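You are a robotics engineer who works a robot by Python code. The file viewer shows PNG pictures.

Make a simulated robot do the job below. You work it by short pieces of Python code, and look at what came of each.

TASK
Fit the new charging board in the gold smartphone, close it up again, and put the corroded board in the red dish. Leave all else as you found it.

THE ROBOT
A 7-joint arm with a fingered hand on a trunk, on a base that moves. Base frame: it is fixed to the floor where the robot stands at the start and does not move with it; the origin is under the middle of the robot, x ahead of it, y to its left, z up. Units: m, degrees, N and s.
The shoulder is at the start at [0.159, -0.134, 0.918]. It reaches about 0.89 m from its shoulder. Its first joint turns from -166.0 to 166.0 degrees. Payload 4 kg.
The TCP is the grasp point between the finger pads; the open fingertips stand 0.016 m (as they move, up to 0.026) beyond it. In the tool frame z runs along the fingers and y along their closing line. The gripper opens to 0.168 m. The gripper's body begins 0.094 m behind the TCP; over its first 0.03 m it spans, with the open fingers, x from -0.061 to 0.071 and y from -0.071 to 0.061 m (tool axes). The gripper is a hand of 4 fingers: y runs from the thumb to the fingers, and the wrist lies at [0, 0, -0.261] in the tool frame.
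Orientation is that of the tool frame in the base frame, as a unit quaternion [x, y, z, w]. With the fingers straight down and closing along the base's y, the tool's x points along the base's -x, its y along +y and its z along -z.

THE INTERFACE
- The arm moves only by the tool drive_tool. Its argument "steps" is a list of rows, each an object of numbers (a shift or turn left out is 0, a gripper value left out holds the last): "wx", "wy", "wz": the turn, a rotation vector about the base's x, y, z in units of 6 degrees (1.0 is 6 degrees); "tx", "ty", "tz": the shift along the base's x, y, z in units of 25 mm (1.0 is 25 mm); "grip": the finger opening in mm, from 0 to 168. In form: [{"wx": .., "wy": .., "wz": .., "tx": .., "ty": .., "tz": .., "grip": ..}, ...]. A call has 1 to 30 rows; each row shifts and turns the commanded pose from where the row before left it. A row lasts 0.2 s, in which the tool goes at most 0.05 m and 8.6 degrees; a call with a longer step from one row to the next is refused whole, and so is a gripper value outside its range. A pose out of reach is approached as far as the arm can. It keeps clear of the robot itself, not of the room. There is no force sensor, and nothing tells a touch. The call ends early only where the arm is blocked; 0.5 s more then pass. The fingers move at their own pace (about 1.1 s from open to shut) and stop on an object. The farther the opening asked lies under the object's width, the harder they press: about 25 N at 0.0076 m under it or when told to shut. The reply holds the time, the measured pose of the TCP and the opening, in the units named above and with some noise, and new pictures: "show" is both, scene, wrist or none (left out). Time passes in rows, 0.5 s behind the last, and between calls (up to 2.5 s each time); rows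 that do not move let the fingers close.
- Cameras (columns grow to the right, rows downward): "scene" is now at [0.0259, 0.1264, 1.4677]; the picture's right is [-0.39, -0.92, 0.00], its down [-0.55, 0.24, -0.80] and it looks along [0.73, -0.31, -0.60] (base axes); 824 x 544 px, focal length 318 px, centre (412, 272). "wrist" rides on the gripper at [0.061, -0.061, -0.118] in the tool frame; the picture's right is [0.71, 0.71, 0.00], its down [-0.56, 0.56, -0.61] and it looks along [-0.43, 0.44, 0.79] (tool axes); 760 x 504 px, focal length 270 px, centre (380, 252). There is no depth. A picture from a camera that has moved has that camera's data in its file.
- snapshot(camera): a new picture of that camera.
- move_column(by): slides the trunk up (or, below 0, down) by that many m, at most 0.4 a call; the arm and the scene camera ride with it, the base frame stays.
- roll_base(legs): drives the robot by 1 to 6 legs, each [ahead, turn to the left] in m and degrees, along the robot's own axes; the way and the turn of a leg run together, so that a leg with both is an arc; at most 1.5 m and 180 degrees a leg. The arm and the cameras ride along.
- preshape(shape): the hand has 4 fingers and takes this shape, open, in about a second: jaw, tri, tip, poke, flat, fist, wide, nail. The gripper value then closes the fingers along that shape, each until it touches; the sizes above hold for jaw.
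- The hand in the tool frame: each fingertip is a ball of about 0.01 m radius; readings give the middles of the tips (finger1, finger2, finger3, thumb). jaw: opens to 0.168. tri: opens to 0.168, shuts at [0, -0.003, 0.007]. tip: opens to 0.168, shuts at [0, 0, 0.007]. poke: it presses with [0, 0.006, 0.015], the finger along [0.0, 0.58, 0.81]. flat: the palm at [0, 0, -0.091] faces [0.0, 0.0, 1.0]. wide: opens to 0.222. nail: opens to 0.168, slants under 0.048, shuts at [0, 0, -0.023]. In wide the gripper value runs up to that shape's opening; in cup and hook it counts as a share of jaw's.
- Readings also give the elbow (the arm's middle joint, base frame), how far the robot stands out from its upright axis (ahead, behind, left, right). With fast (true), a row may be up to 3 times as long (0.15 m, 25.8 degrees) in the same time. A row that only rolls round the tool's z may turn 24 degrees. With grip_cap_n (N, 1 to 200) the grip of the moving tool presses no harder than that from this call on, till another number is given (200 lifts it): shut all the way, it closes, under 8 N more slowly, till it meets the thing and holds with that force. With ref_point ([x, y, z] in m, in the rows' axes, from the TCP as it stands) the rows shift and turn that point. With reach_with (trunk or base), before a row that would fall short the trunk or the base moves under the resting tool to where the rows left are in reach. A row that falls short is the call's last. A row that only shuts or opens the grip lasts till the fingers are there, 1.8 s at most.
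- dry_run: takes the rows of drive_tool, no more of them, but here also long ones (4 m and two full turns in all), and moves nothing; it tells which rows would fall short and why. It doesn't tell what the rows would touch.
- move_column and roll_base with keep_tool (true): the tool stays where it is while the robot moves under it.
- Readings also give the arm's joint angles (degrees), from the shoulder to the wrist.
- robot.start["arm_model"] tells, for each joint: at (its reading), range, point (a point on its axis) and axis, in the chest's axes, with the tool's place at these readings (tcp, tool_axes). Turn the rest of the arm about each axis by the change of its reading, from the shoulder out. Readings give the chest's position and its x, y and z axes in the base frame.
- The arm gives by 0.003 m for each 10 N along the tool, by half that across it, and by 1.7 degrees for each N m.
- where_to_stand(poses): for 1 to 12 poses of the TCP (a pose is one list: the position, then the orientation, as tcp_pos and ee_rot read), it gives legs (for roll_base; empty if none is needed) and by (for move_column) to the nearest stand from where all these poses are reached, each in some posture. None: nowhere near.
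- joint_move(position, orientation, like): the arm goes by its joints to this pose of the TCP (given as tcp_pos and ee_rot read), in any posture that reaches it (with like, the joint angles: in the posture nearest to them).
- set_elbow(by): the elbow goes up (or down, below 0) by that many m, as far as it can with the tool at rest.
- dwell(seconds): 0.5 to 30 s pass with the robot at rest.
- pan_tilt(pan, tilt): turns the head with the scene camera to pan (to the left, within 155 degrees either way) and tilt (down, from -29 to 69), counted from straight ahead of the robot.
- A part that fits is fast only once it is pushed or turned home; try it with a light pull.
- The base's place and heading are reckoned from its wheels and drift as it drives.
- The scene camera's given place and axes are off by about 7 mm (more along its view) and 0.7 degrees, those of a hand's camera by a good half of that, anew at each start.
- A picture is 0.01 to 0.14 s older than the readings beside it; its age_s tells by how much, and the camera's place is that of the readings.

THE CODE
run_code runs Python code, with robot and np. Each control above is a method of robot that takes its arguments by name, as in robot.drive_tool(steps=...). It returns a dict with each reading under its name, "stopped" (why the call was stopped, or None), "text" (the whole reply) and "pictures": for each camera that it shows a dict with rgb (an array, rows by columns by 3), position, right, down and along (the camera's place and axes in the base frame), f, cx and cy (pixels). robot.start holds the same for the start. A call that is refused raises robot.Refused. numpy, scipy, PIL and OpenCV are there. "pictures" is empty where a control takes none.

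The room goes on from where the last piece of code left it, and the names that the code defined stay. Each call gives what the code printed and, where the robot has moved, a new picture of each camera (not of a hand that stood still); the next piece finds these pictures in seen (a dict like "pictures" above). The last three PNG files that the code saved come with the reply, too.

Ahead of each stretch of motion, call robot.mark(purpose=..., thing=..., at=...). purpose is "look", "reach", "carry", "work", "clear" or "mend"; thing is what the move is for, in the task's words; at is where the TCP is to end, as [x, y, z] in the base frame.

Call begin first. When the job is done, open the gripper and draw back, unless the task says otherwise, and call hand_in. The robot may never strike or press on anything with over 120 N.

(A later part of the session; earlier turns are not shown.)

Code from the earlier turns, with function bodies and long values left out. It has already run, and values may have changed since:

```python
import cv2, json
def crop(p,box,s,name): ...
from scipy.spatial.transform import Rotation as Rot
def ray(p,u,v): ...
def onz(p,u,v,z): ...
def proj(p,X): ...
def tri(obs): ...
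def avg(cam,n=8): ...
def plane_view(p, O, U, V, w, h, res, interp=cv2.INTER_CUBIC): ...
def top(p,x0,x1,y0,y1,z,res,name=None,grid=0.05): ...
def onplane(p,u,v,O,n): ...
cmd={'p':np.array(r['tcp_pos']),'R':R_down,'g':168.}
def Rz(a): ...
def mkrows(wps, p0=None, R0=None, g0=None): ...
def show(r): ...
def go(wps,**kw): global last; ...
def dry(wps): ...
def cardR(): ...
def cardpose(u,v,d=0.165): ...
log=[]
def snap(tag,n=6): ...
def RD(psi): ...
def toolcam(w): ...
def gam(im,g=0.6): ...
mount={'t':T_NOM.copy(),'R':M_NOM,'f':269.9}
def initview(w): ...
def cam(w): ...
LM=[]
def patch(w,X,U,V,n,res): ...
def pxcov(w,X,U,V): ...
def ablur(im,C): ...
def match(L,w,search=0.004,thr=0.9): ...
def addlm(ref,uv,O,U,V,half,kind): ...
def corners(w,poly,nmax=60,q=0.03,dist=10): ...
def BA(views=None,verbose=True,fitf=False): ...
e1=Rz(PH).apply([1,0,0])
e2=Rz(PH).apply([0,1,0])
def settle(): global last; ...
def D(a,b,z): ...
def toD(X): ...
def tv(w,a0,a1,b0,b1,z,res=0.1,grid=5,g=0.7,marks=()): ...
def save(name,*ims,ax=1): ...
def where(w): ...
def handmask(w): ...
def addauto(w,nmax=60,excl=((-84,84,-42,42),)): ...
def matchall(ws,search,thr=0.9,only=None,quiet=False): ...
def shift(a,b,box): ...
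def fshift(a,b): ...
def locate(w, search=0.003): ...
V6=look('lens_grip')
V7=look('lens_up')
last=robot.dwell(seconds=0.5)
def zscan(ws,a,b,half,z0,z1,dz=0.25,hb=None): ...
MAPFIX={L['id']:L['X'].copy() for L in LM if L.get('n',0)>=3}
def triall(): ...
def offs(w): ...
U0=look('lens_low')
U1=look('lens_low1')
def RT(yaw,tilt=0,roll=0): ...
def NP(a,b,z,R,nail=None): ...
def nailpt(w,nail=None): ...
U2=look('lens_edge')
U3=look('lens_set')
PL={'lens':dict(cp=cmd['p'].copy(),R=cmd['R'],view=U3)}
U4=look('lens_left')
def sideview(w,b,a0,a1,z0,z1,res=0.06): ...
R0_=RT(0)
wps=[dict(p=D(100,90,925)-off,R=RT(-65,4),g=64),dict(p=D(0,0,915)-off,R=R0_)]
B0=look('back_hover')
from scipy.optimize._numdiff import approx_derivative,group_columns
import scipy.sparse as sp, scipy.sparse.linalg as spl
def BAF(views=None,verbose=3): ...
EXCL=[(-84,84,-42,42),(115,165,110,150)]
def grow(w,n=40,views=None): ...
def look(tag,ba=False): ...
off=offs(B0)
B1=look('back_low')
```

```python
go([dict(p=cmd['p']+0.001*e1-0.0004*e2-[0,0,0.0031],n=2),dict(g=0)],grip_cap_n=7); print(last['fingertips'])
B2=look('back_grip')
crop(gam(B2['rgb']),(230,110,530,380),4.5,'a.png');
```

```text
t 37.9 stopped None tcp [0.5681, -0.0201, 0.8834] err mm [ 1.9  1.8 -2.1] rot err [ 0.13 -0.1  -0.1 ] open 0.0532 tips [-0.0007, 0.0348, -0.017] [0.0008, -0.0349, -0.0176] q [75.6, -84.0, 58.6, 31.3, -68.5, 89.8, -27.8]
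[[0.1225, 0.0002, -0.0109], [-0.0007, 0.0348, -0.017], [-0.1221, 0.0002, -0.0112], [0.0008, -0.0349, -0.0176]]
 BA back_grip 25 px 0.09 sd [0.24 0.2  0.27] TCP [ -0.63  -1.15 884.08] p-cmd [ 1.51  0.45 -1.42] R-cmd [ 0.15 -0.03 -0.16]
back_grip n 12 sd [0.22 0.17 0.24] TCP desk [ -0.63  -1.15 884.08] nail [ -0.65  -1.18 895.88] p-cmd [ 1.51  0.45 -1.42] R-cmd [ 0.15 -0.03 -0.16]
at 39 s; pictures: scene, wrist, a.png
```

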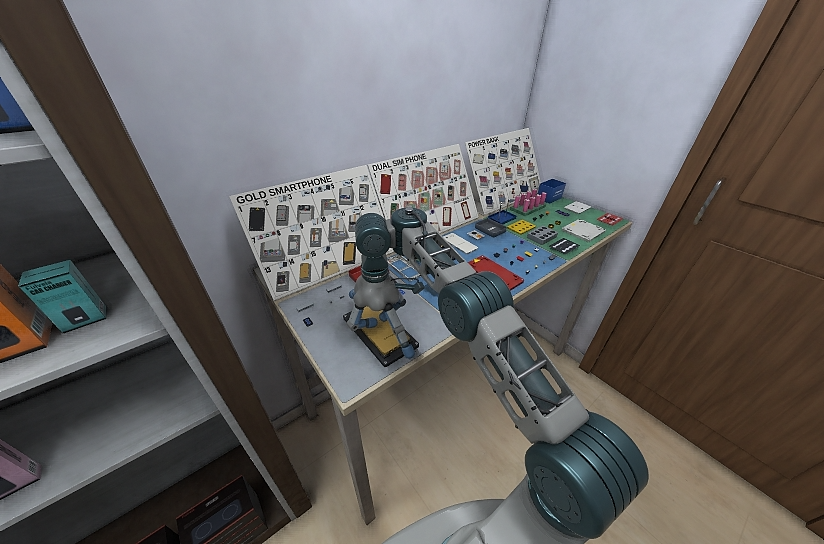

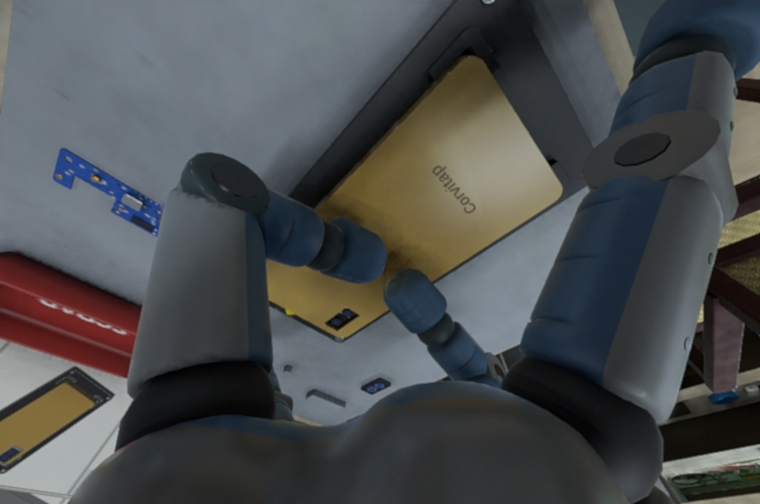

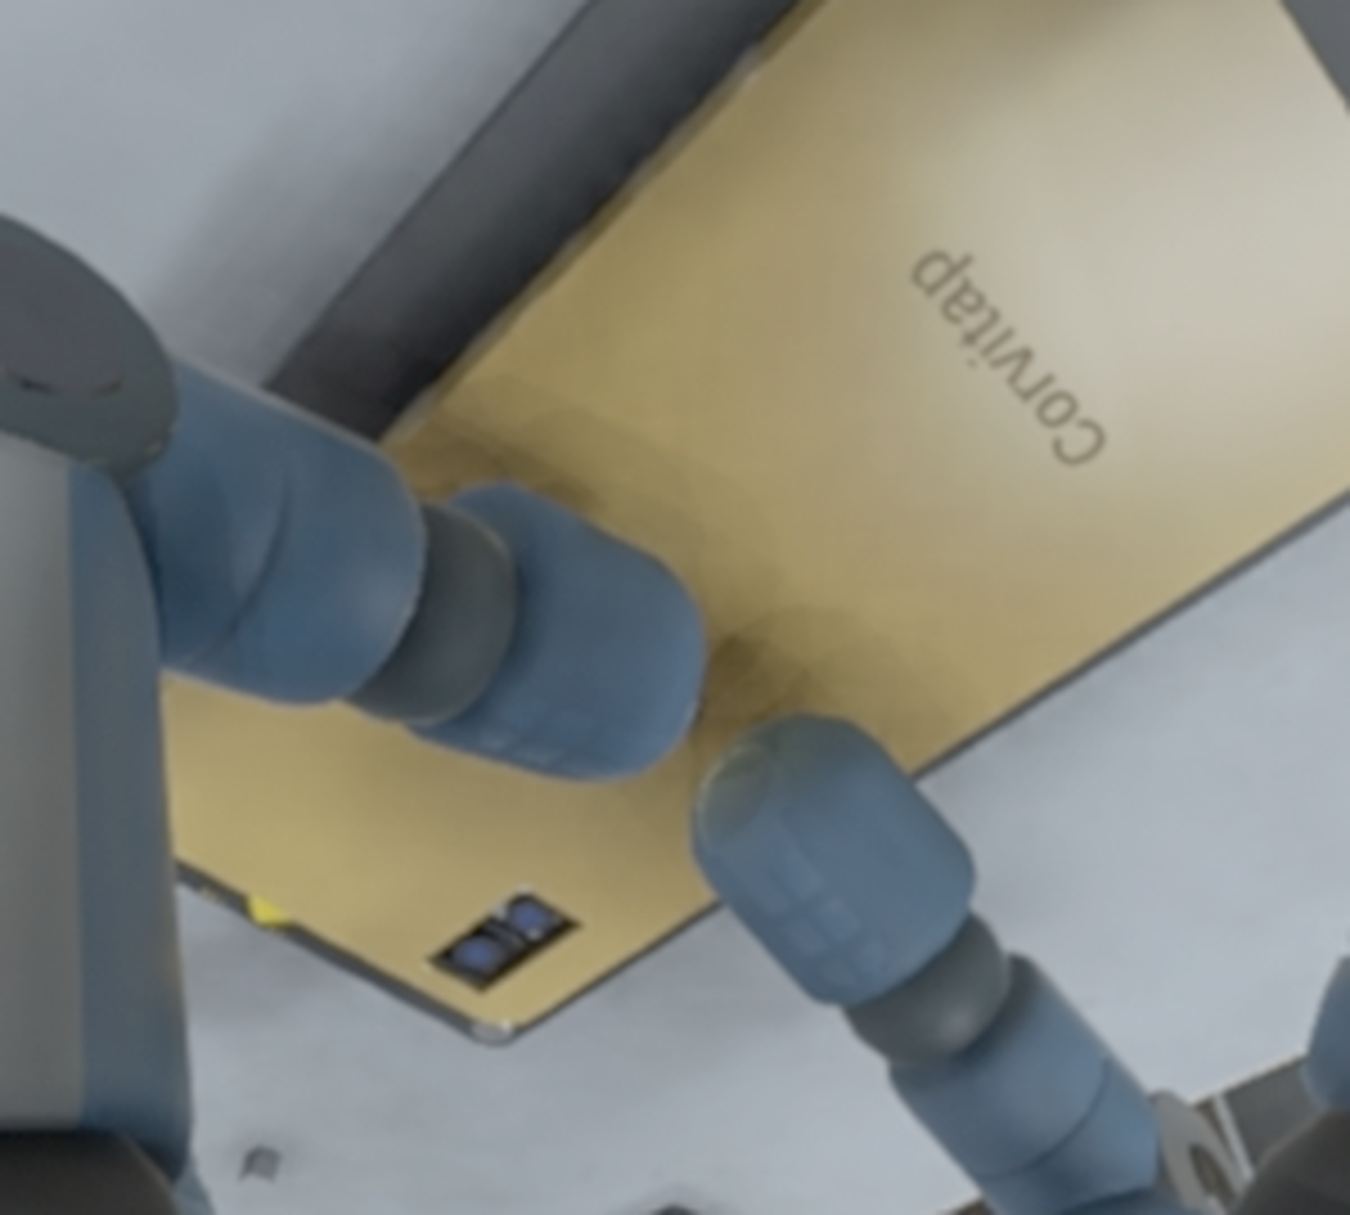

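```python
robot.mark(purpose='mend',thing='back cover of the gold smartphone',at=list(map(float,D(-1.2,-0.7,890.3))))
off=np.array([0.0012,0.0006,-0.0016])
go([dict(p=D(-1.2,-0.7,903)-off,g=50,n=2),dict(g=86),dict(p=D(-1.2,-0.7,890.5)-off,step=0.007)],grip_cap_n=200); print(last['fingertips'])
B3=look('back_low2')
crop(gam(B3['rgb']),(230,110,530,380),4.5,'a.png');
```

```text
t 41.6 stopped None tcp [0.5679, -0.0199, 0.8899] err mm [ 2.   1.8 -2.2] rot err [ 0.11  0.01 -0.1 ] open 0.0861 tips [0.0004, 0.0532, 0.0062] [-0.0003, -0.0521, 0.007] q [74.6, -83.0, 57.0, 32.9, -68.2, 89.8, -28.0]
[[0.1242, -0.0005, -0.0126], [0.0004, 0.0532, 0.0062], [-0.1245, 0.0005, -0.0132], [-0.0003, -0.0521, 0.007]]
back_low2 n 19 sd [0.19 0.16 0.24] TCP desk [ -0.39  -0.92 890.71] nail [ -0.41  -0.94 902.51] p-cmd [ 2.04  0.6  -1.39] R-cmd [ 0.14 -0.04 -0.12]
at 42 s; pictures: scene, wrist, a.png
```

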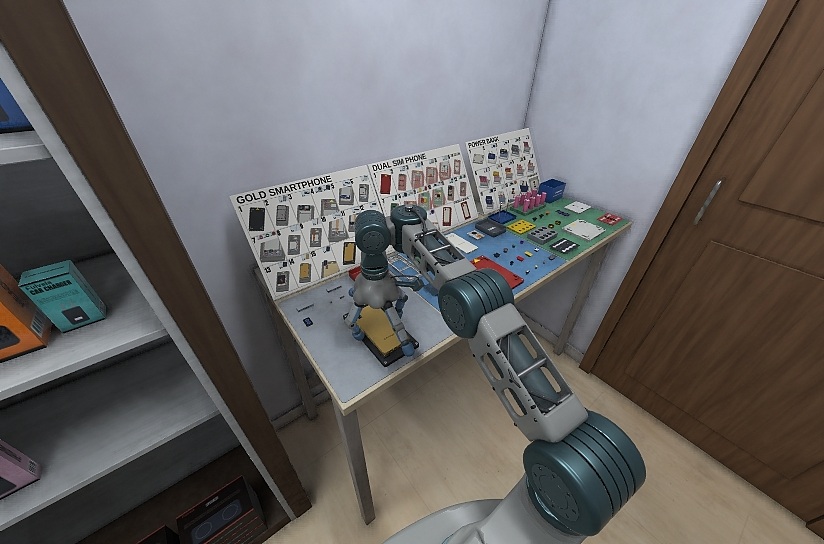

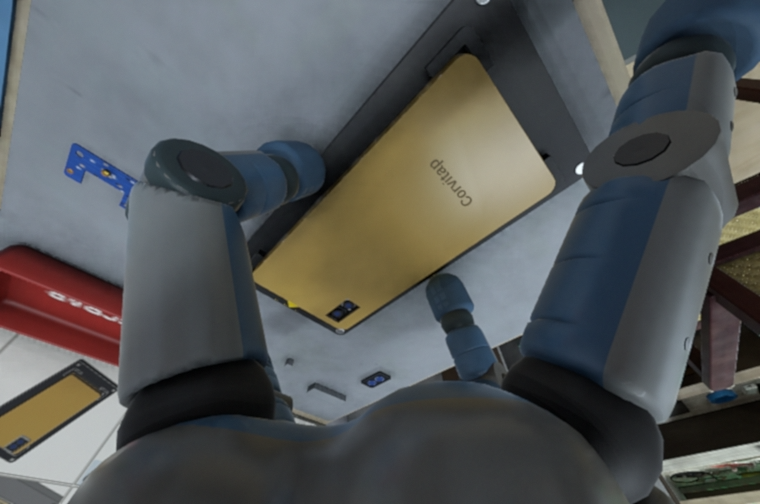

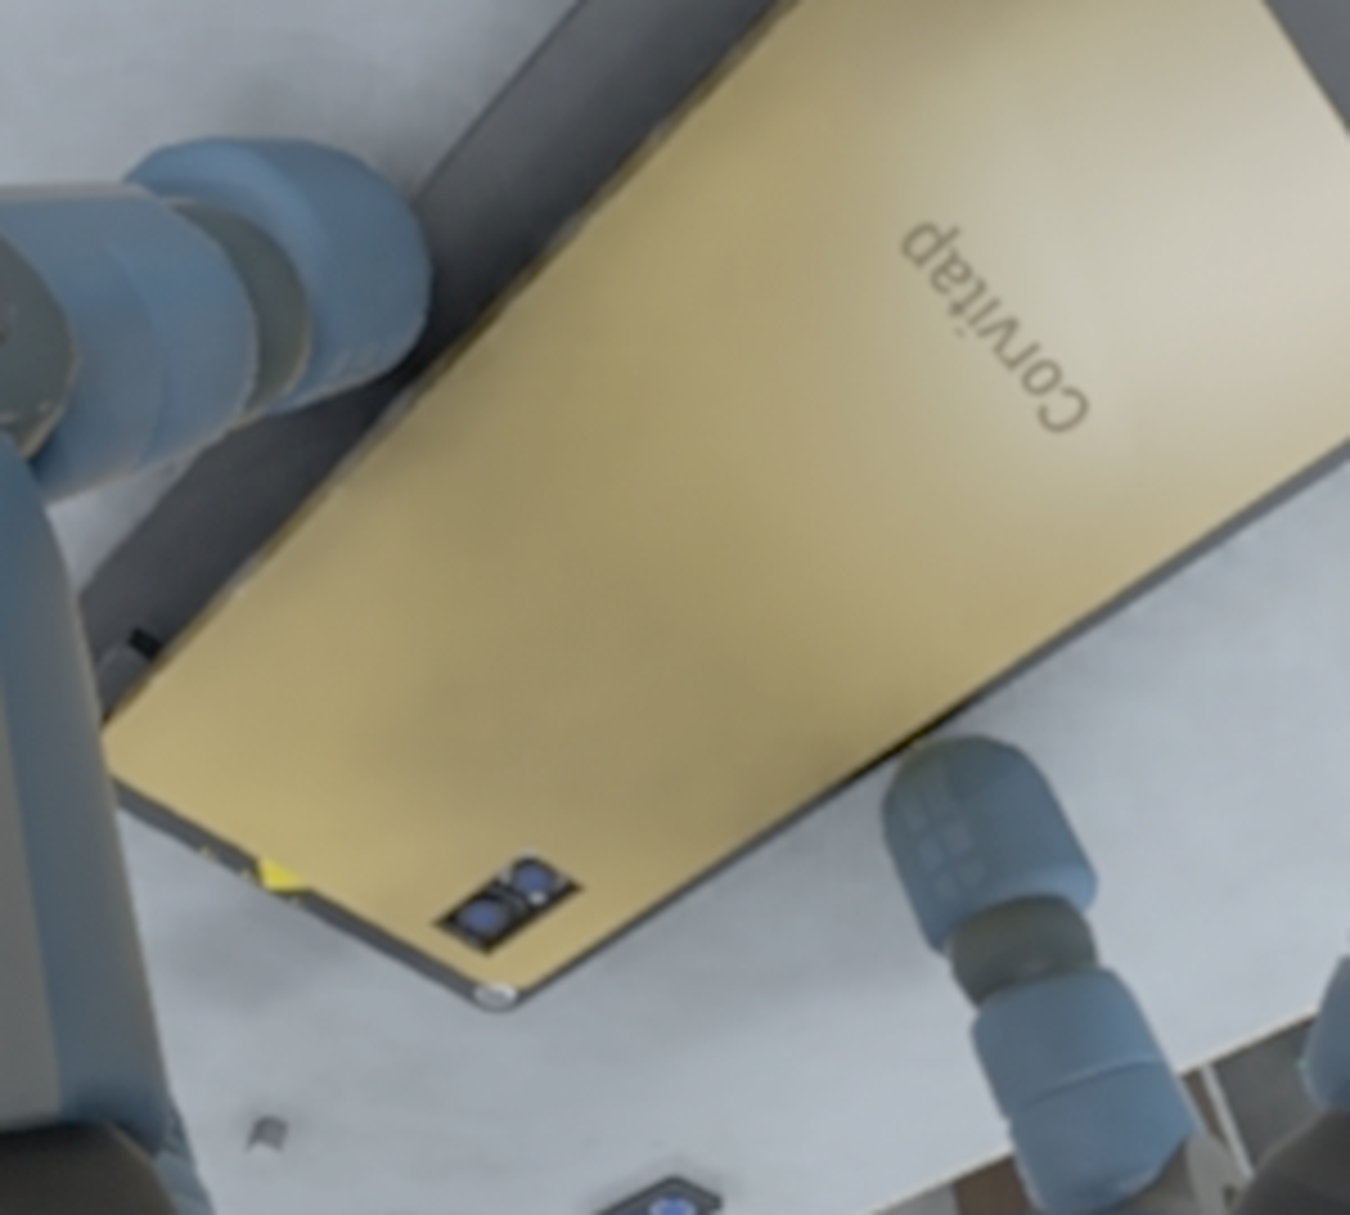

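```python
robot.mark(purpose='work',thing='back cover of the gold smartphone',at=list(map(float,D(-1.2,-0.7,900))))
go([dict(p=cmd['p']-0.0007*e1-[0,0,0.0008]),dict(g=73.3),dict(n=2)]); print(last['fingertips'])
B4=look('back_grip2')
go([dict(p=cmd['p']+[0,0,0.008],step=0.002)]); print(last['fingertips'])
B5=look('back_lift')
crop(gam(B5['rgb']),(230,30,600,380),3.5,'a.png');
```

```text
t 43.3 stopped None tcp [0.5674, -0.0217, 0.8904] err mm [ 2.2  0.2 -0.9] rot err [ 0.24 -0.08 -0.1 ] open 0.0722 tips [-0.0002, 0.0461, 0.007] [0.0, -0.0442, 0.0053] q [75.0, -83.3, 57.1, 32.8, -68.4, 89.7, -27.9]
[[0.1164, -0.0004, -0.0059], [-0.0002, 0.0461, 0.007], [-0.1166, 0.0, -0.0072], [0.0, -0.0442, 0.0053]]
back_grip2 n 18 sd [0.19 0.16 0.24] TCP desk [ -1.36  -1.19 889.92] nail [ -1.38  -1.24 901.72] p-cmd [ 1.85  0.26 -1.38] R-cmd [ 0.26 -0.02 -0.15]
t 44.6 stopped None tcp [0.5678, -0.0205, 0.8969] err mm [ 2.6  1.4 -2.4] rot err [ 0.13 -0.1  -0.1 ] open 0.0721 tips [-0.0002, 0.0449, 0.0075] [0.0002, -0.0439, 0.0073] q [73.8, -82.2, 55.3, 34.7, -67.9, 89.8, -28.4]
[[0.1233, -0.0003, -0.0115], [-0.0002, 0.0449, 0.0075], [-0.1231, -0.0003, -0.0118], [0.0002, -0.0439, 0.0073]]
back_lift n 20 sd [0.19 0.16 0.26] TCP desk [ -0.84  -0.52 897.65] nail [ -0.87  -0.56 909.45] p-cmd [ 2.18  1.04 -1.65] R-cmd [ 0.19 -0.12 -0.1 ]
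at 45 s; pictures: scene, wrist, a.png
```

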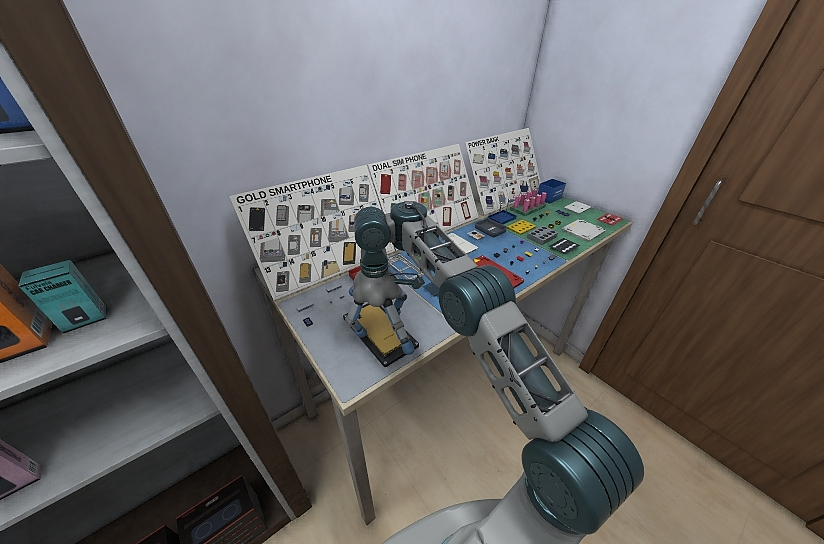

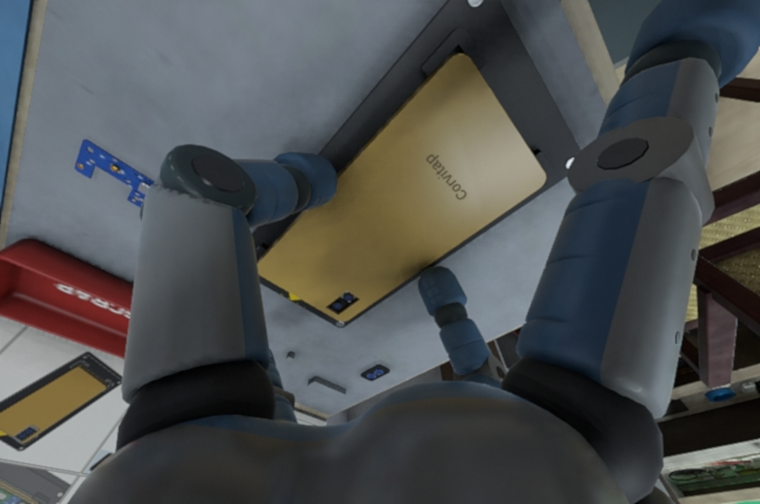

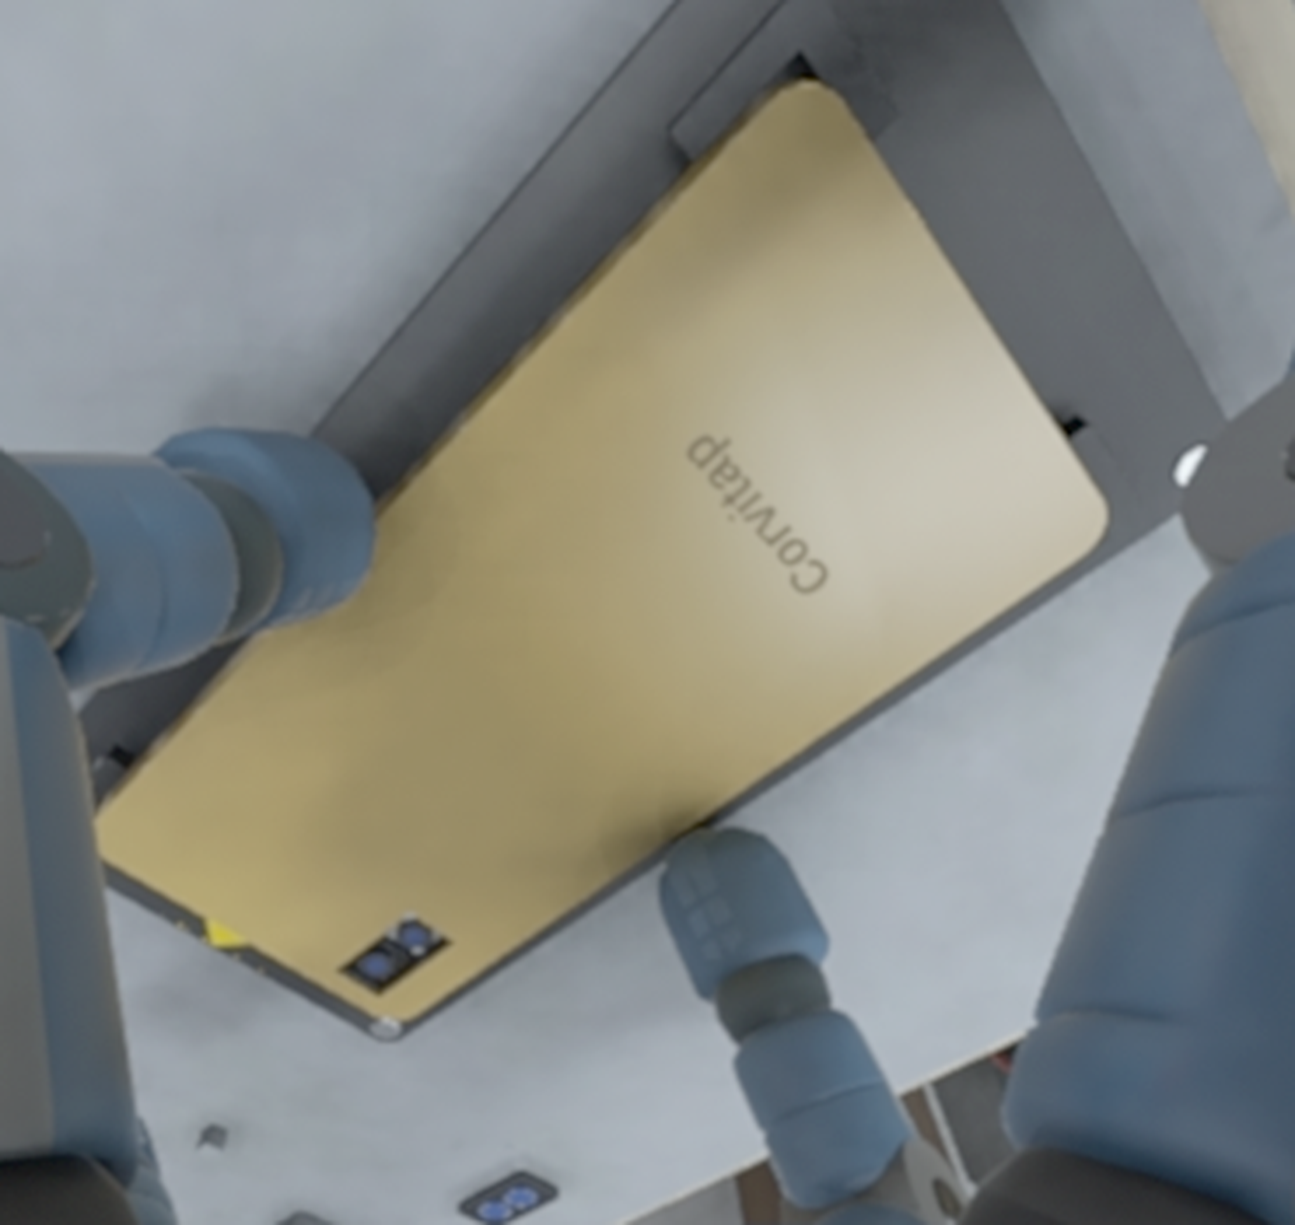

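```python
print(shift(B4,B5,(255,150,335,215)),shift(B4,B5,(415,275,480,345)))
def ov(w,box=(230,120,500,360),s=3.2):
    im=np.array(crop(gam(w['rgb']),box,s,'t.png')); c=cam(w)
    for t in w['tips'][[1,3]]:
        X=w['p']+w['R'].apply(t); uv=proj(c,X)[0]; rr=0.00915*c['f']/((X-c['position'])@c['along'])
        cv2.circle(im,(int((uv[0]-box[0])*s),int((uv[1]-box[1])*s)),int(rr*s),(255,0,0),1)
    for b in(37.6,-39):
        uv=proj(c,D(toD(w['p'])[0],b,883.4))[0]; cv2.drawMarker(im,(int((uv[0]-box[0])*s),int((uv[1]-box[1])*s)),(0,255,0),0,10,1)
    return im
save('a.png',ov(B4),ov(B5)); save('b.png',ov(B1),ov(V6))
```

```text
(array([2.4 , 0.39]), 0.55) (array([-0.89, -0.61]), 0.89)
at 45 s; pictures: a.png, t.png, b.png
```

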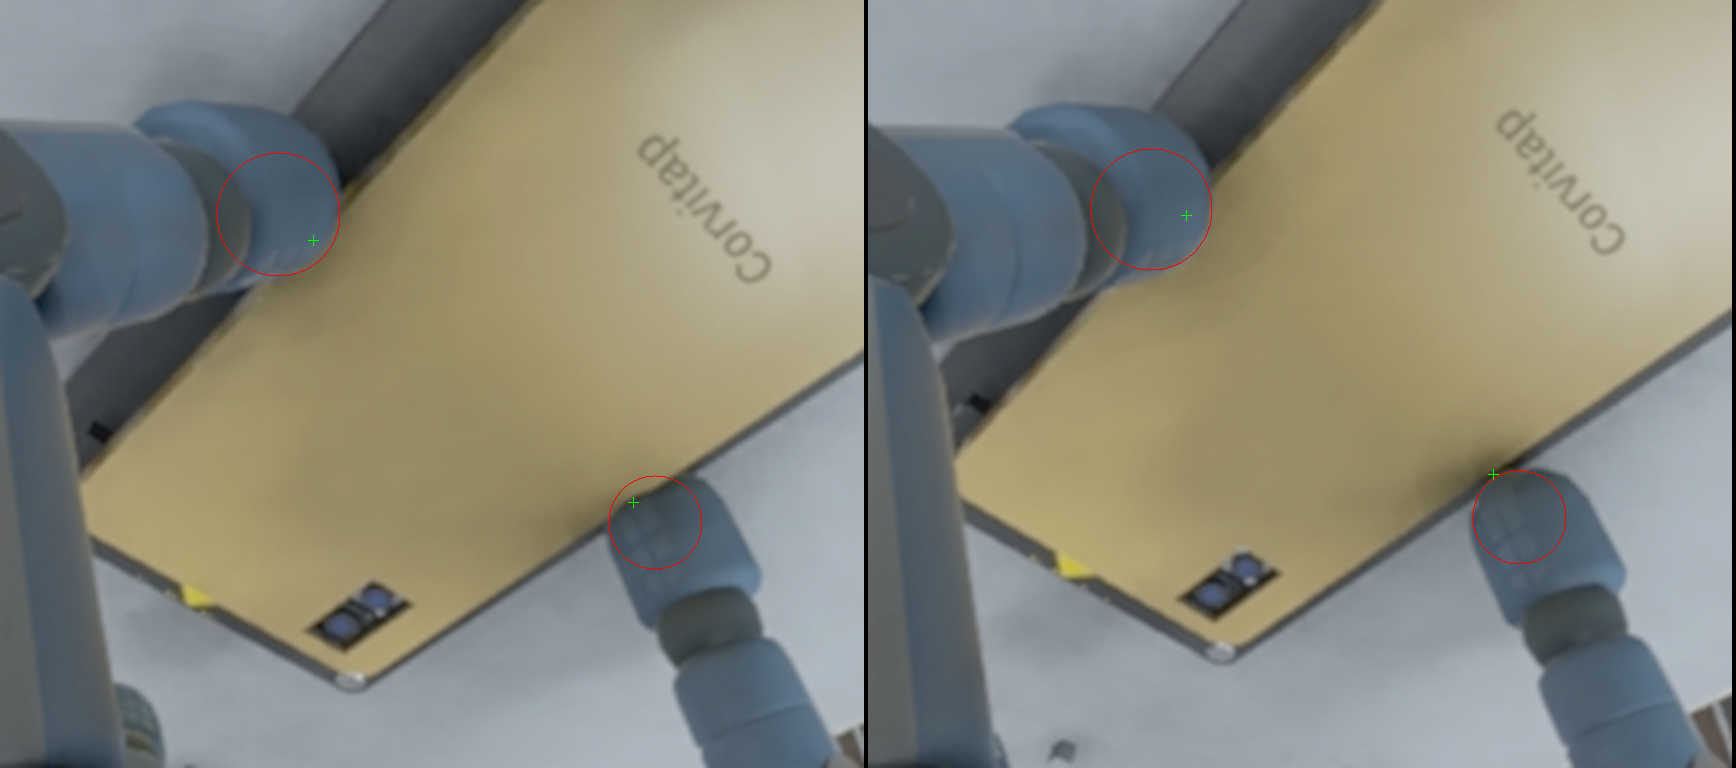

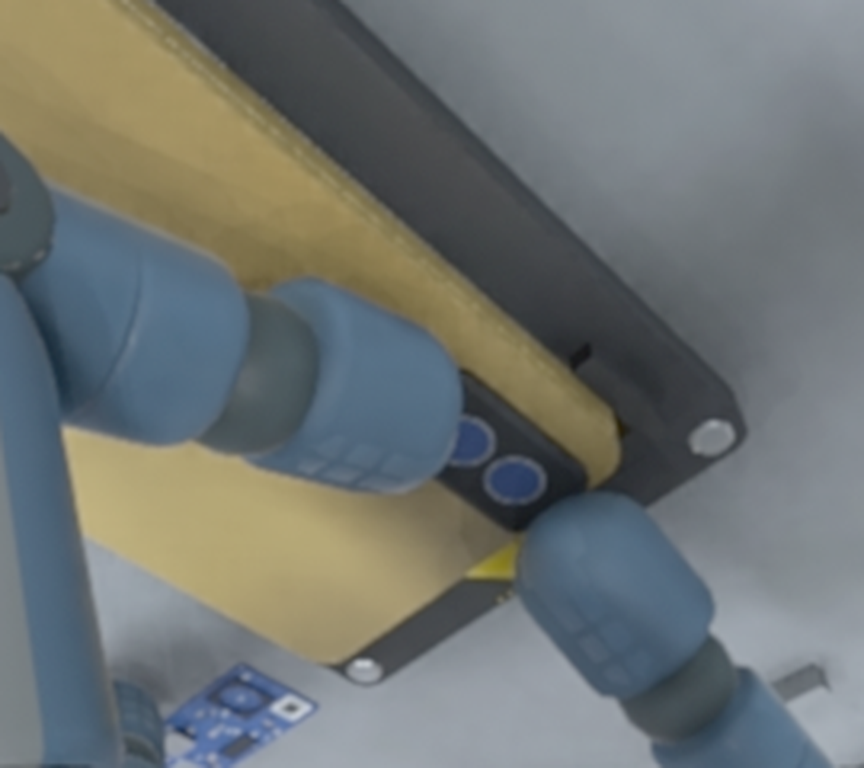

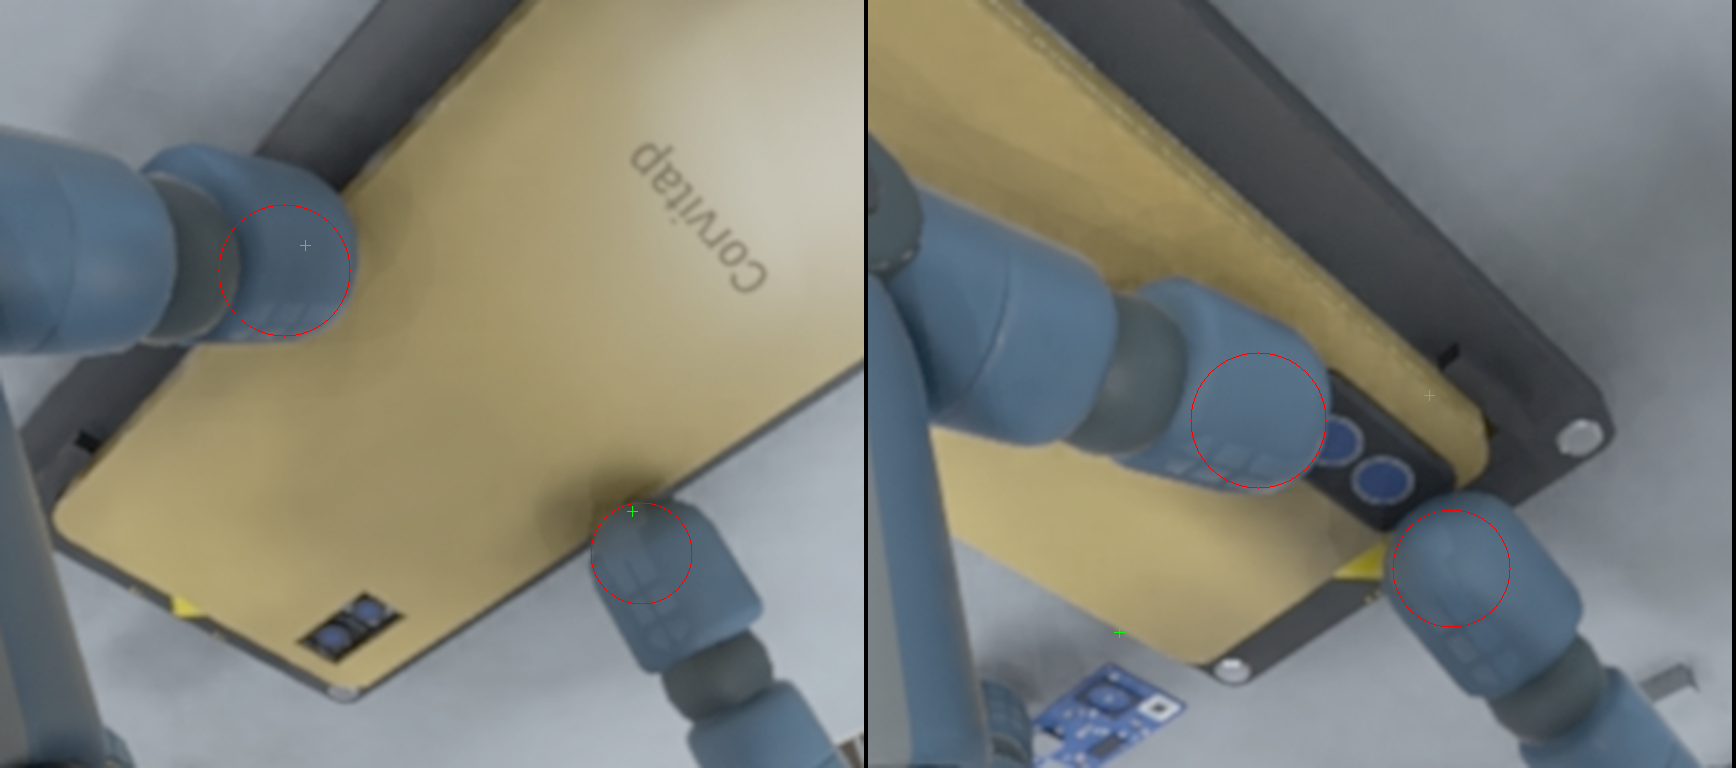

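```python
r=robot.preshape(shape='tip'); cmd['g']=168.
go([dict(g=86),dict(p=B4['cp']-[0,0,0.0004],step=0.005)]); print(last['fingertips'])
B6=look('back_low3')
go([dict(g=0),dict(n=2)],grip_cap_n=18); print(last['fingertips'])
B7=look('back_grip3')
save('a.png',ov(B6),ov(B7))
```

```text
t 47.9 stopped None tcp [0.568, -0.0204, 0.8894] err mm [ 2.8  1.5 -1.5] rot err [ 0.13 -0.1  -0.1 ] open 0.0861 tips [0.0001, 0.0516, 0.0058] [-0.0007, -0.0529, 0.0064] q [74.9, -83.4, 57.3, 32.6, -68.5, 89.8, -27.8]
[[0.1239, 0.0003, -0.0129], [0.0001, 0.0516, 0.0058], [-0.1239, 0.0002, -0.0136], [-0.0007, -0.0529, 0.0064]]
back_low3 n 17 sd [0.2  0.16 0.25] TCP desk [ -0.97  -0.71 889.1 ] nail [ -0.98  -0.74 900.9 ] p-cmd [ 2.1   0.83 -1.8 ] R-cmd [ 0.17 -0.04 -0.07]
t 49.6 stopped None tcp [0.5674, -0.0205, 0.8891] err mm [ 2.2  1.4 -1.8] rot err [ 0.13 -0.1  -0.1 ] open 0.0747 tips [0.0, 0.0441, 0.0057] [-0.0002, -0.0477, 0.0063] q [74.9, -83.3, 57.3, 32.6, -68.5, 89.7, -27.9]
[[0.1073, -0.0003, -0.0002], [0.0, 0.0441, 0.0057], [-0.1065, -0.0001, 0.0006], [-0.0002, -0.0477, 0.0063]]
back_grip3 n 18 sd [0.2  0.15 0.25] TCP desk [ -1.06  -1.41 889.24] nail [ -1.08  -1.45 901.04] p-cmd [ 2.19  0.12 -1.66] R-cmd [ 0.21 -0.03 -0.15]
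at 50 s; pictures: scene, wrist, t.png, a.png
```

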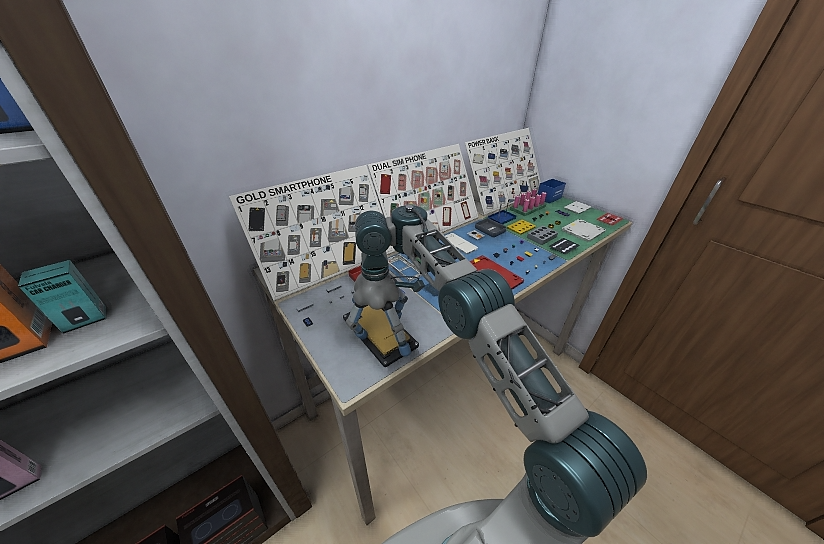

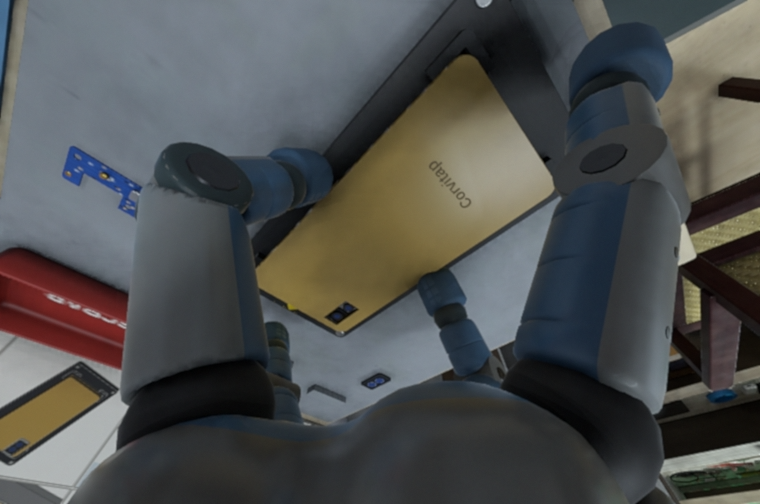

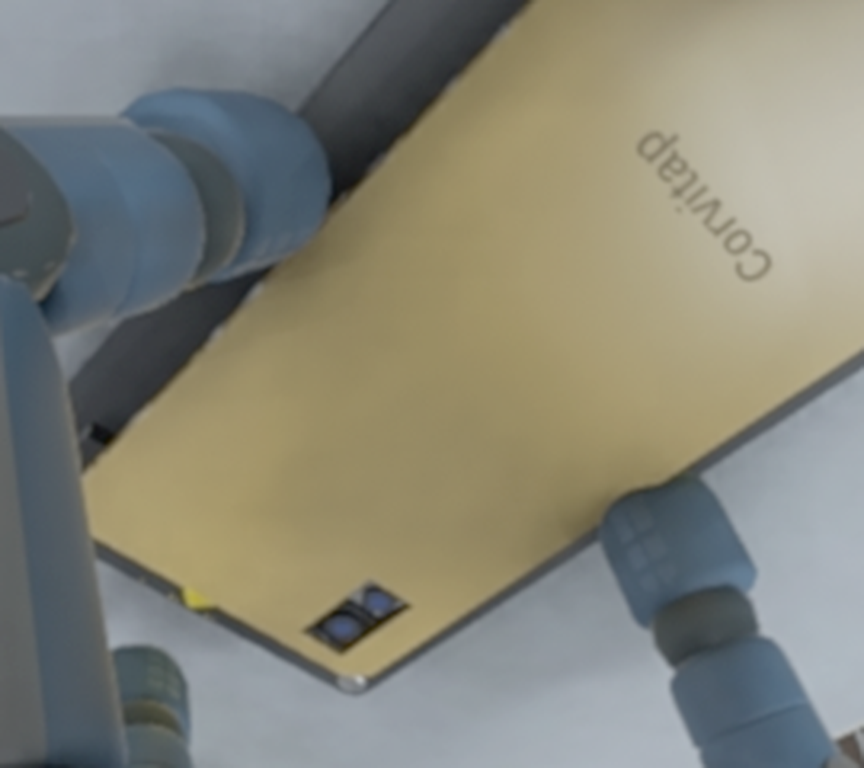

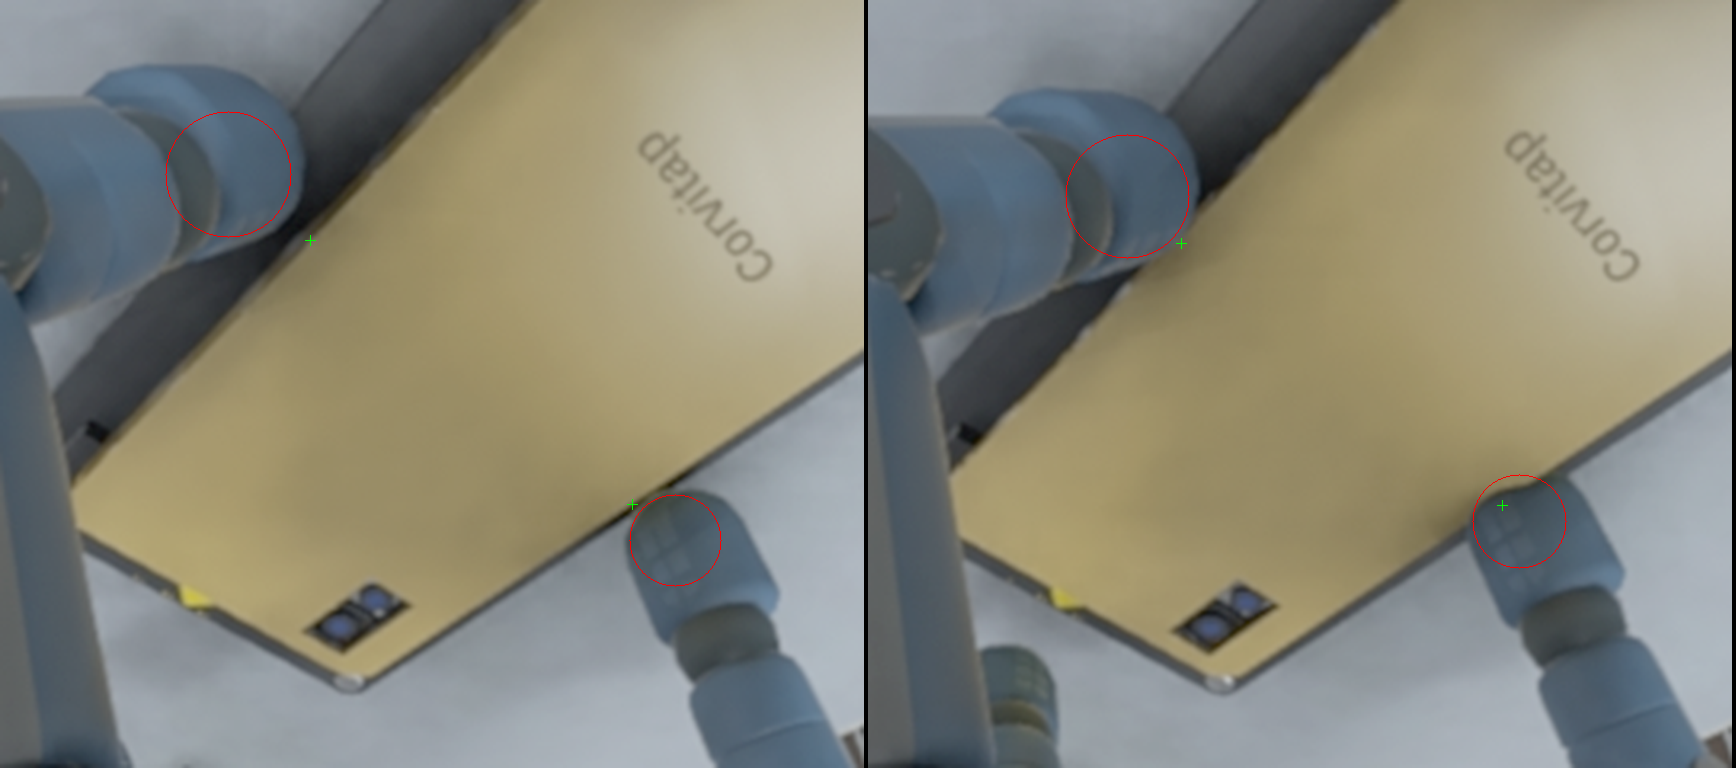

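```python
go([dict(p=cmd['p']+[0,0,0.010],step=0.0025)]); print(last['fingertips'])
B8=look('back_lift2')
crop(gam(B8['rgb']),(230,30,600,380),3.5,'a.png');
```

```text
t 50.7 stopped None tcp [0.5676, -0.0206, 0.8989] err mm [ 2.4  1.3 -2. ] rot err [ 0.13 -0.1  -0.1 ] open 0.0725 tips [0.0, 0.0441, 0.0057] [0.0005, -0.0449, 0.0063] q [73.6, -82.0, 55.0, 34.9, -67.9, 89.8, -28.4]
[[0.0967, 0.001, 0.0048], [0.0, 0.0441, 0.0057], [-0.0992, 0.0, 0.0046], [0.0005, -0.0449, 0.0063]]
back_lift2 n 21 sd [0.17 0.16 0.25] TCP desk [ -1.31  -0.4  898.69] nail [ -1.32  -0.44 910.49] p-cmd [ 1.69  1.04 -2.21] R-cmd [ 0.17 -0.01 -0.16]
at 51 s; pictures: scene, wrist, a.png
```

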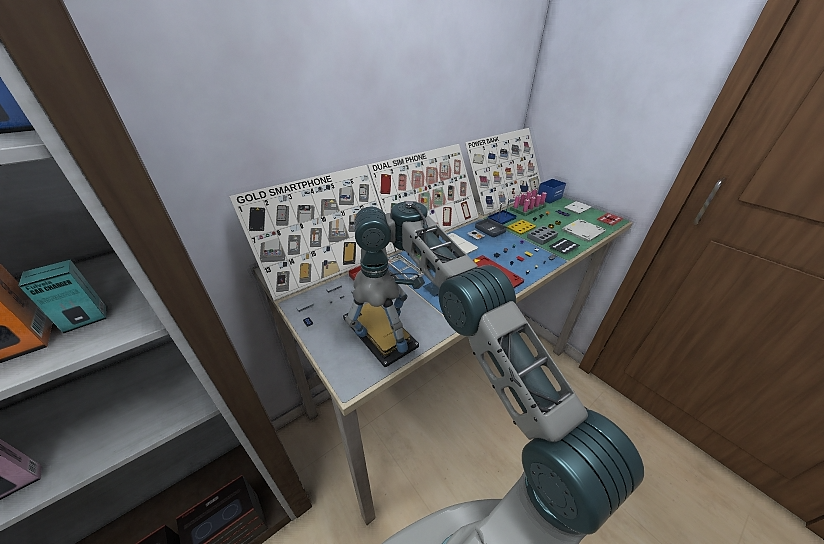

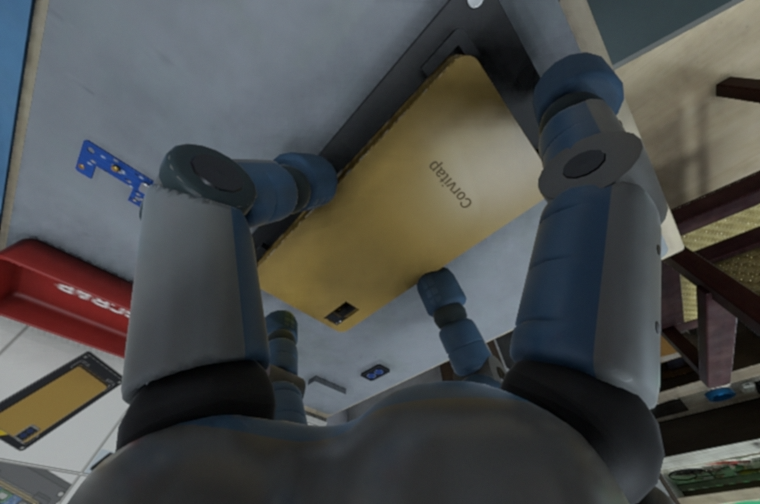

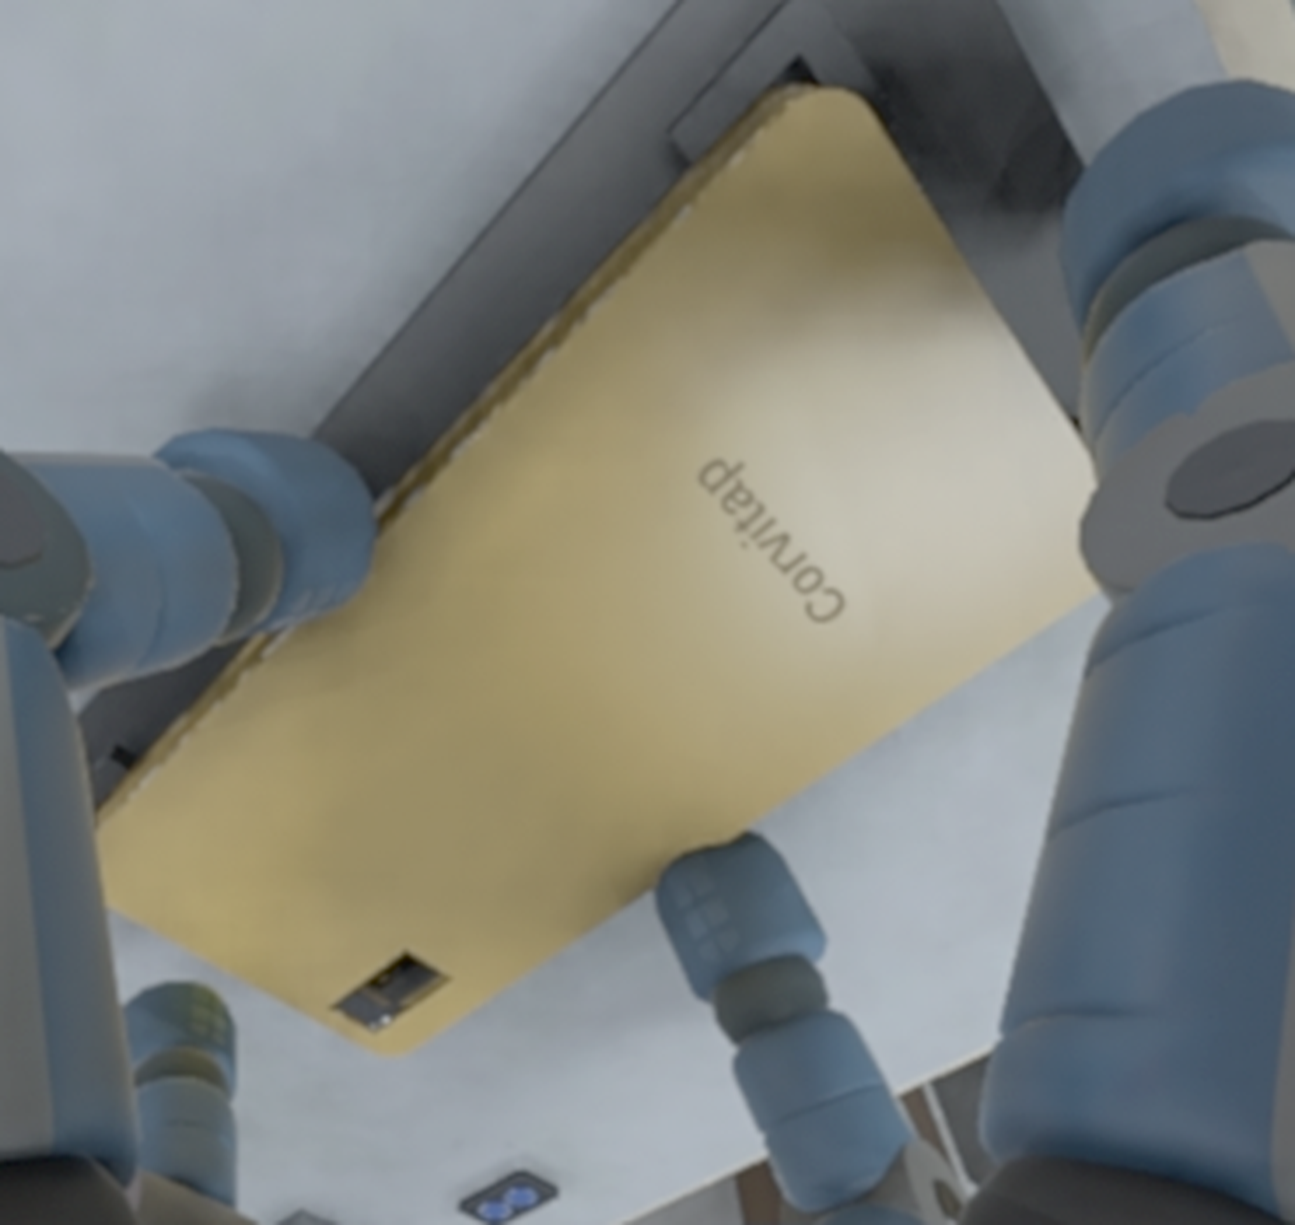

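```python
PL['back']=dict(grip=B7,lift=B8)
off=np.array([0.0018,0.001,-0.0018])
robot.mark(purpose='carry',thing='back cover of the gold smartphone',at=list(map(float,D(33,110,879))))
go([dict(p=D(0,5,915)-off,step=0.01),dict(p=D(28,95,912)-off,step=0.025),dict(p=D(33,110,897)-off,step=0.015),dict(p=D(33,110,881)-off,step=0.008)],grip_cap_n=4); print(last['fingertips'])
EXCL.append((-55,120,65,155))
B9=look('back_set')
```

```text
t 53.1 stopped None tcp [0.5714, 0.0946, 0.8807] err mm [ 1.3  1.  -2.1] rot err [ 0.11  0.01 -0.1 ] open 0.0721 tips [0.0, 0.0453, 0.006] [-0.0001, -0.0466, 0.0072] q [62.3, -83.9, 59.2, 30.7, -60.3, 89.8, -22.8]
[[0.1059, -0.0003, 0.0012], [0.0, 0.0453, 0.006], [-0.1062, -0.0002, 0.0012], [-0.0001, -0.0466, 0.0072]]
 BA back_set 16 px 0.07 sd [0.45 0.38 0.38] TCP [ 32.31 110.27 881.59] p-cmd [ 1.06  1.08 -1.21] R-cmd [ 0.13  0.   -0.05]
back_set n 6 sd [0.55 0.37 0.36] TCP desk [ 32.31 110.27 881.59] nail [ 32.3  110.24 893.39] p-cmd [ 1.06  1.08 -1.21] R-cmd [ 0.13  0.   -0.05]
at 53 s; pictures: scene, wrist
```

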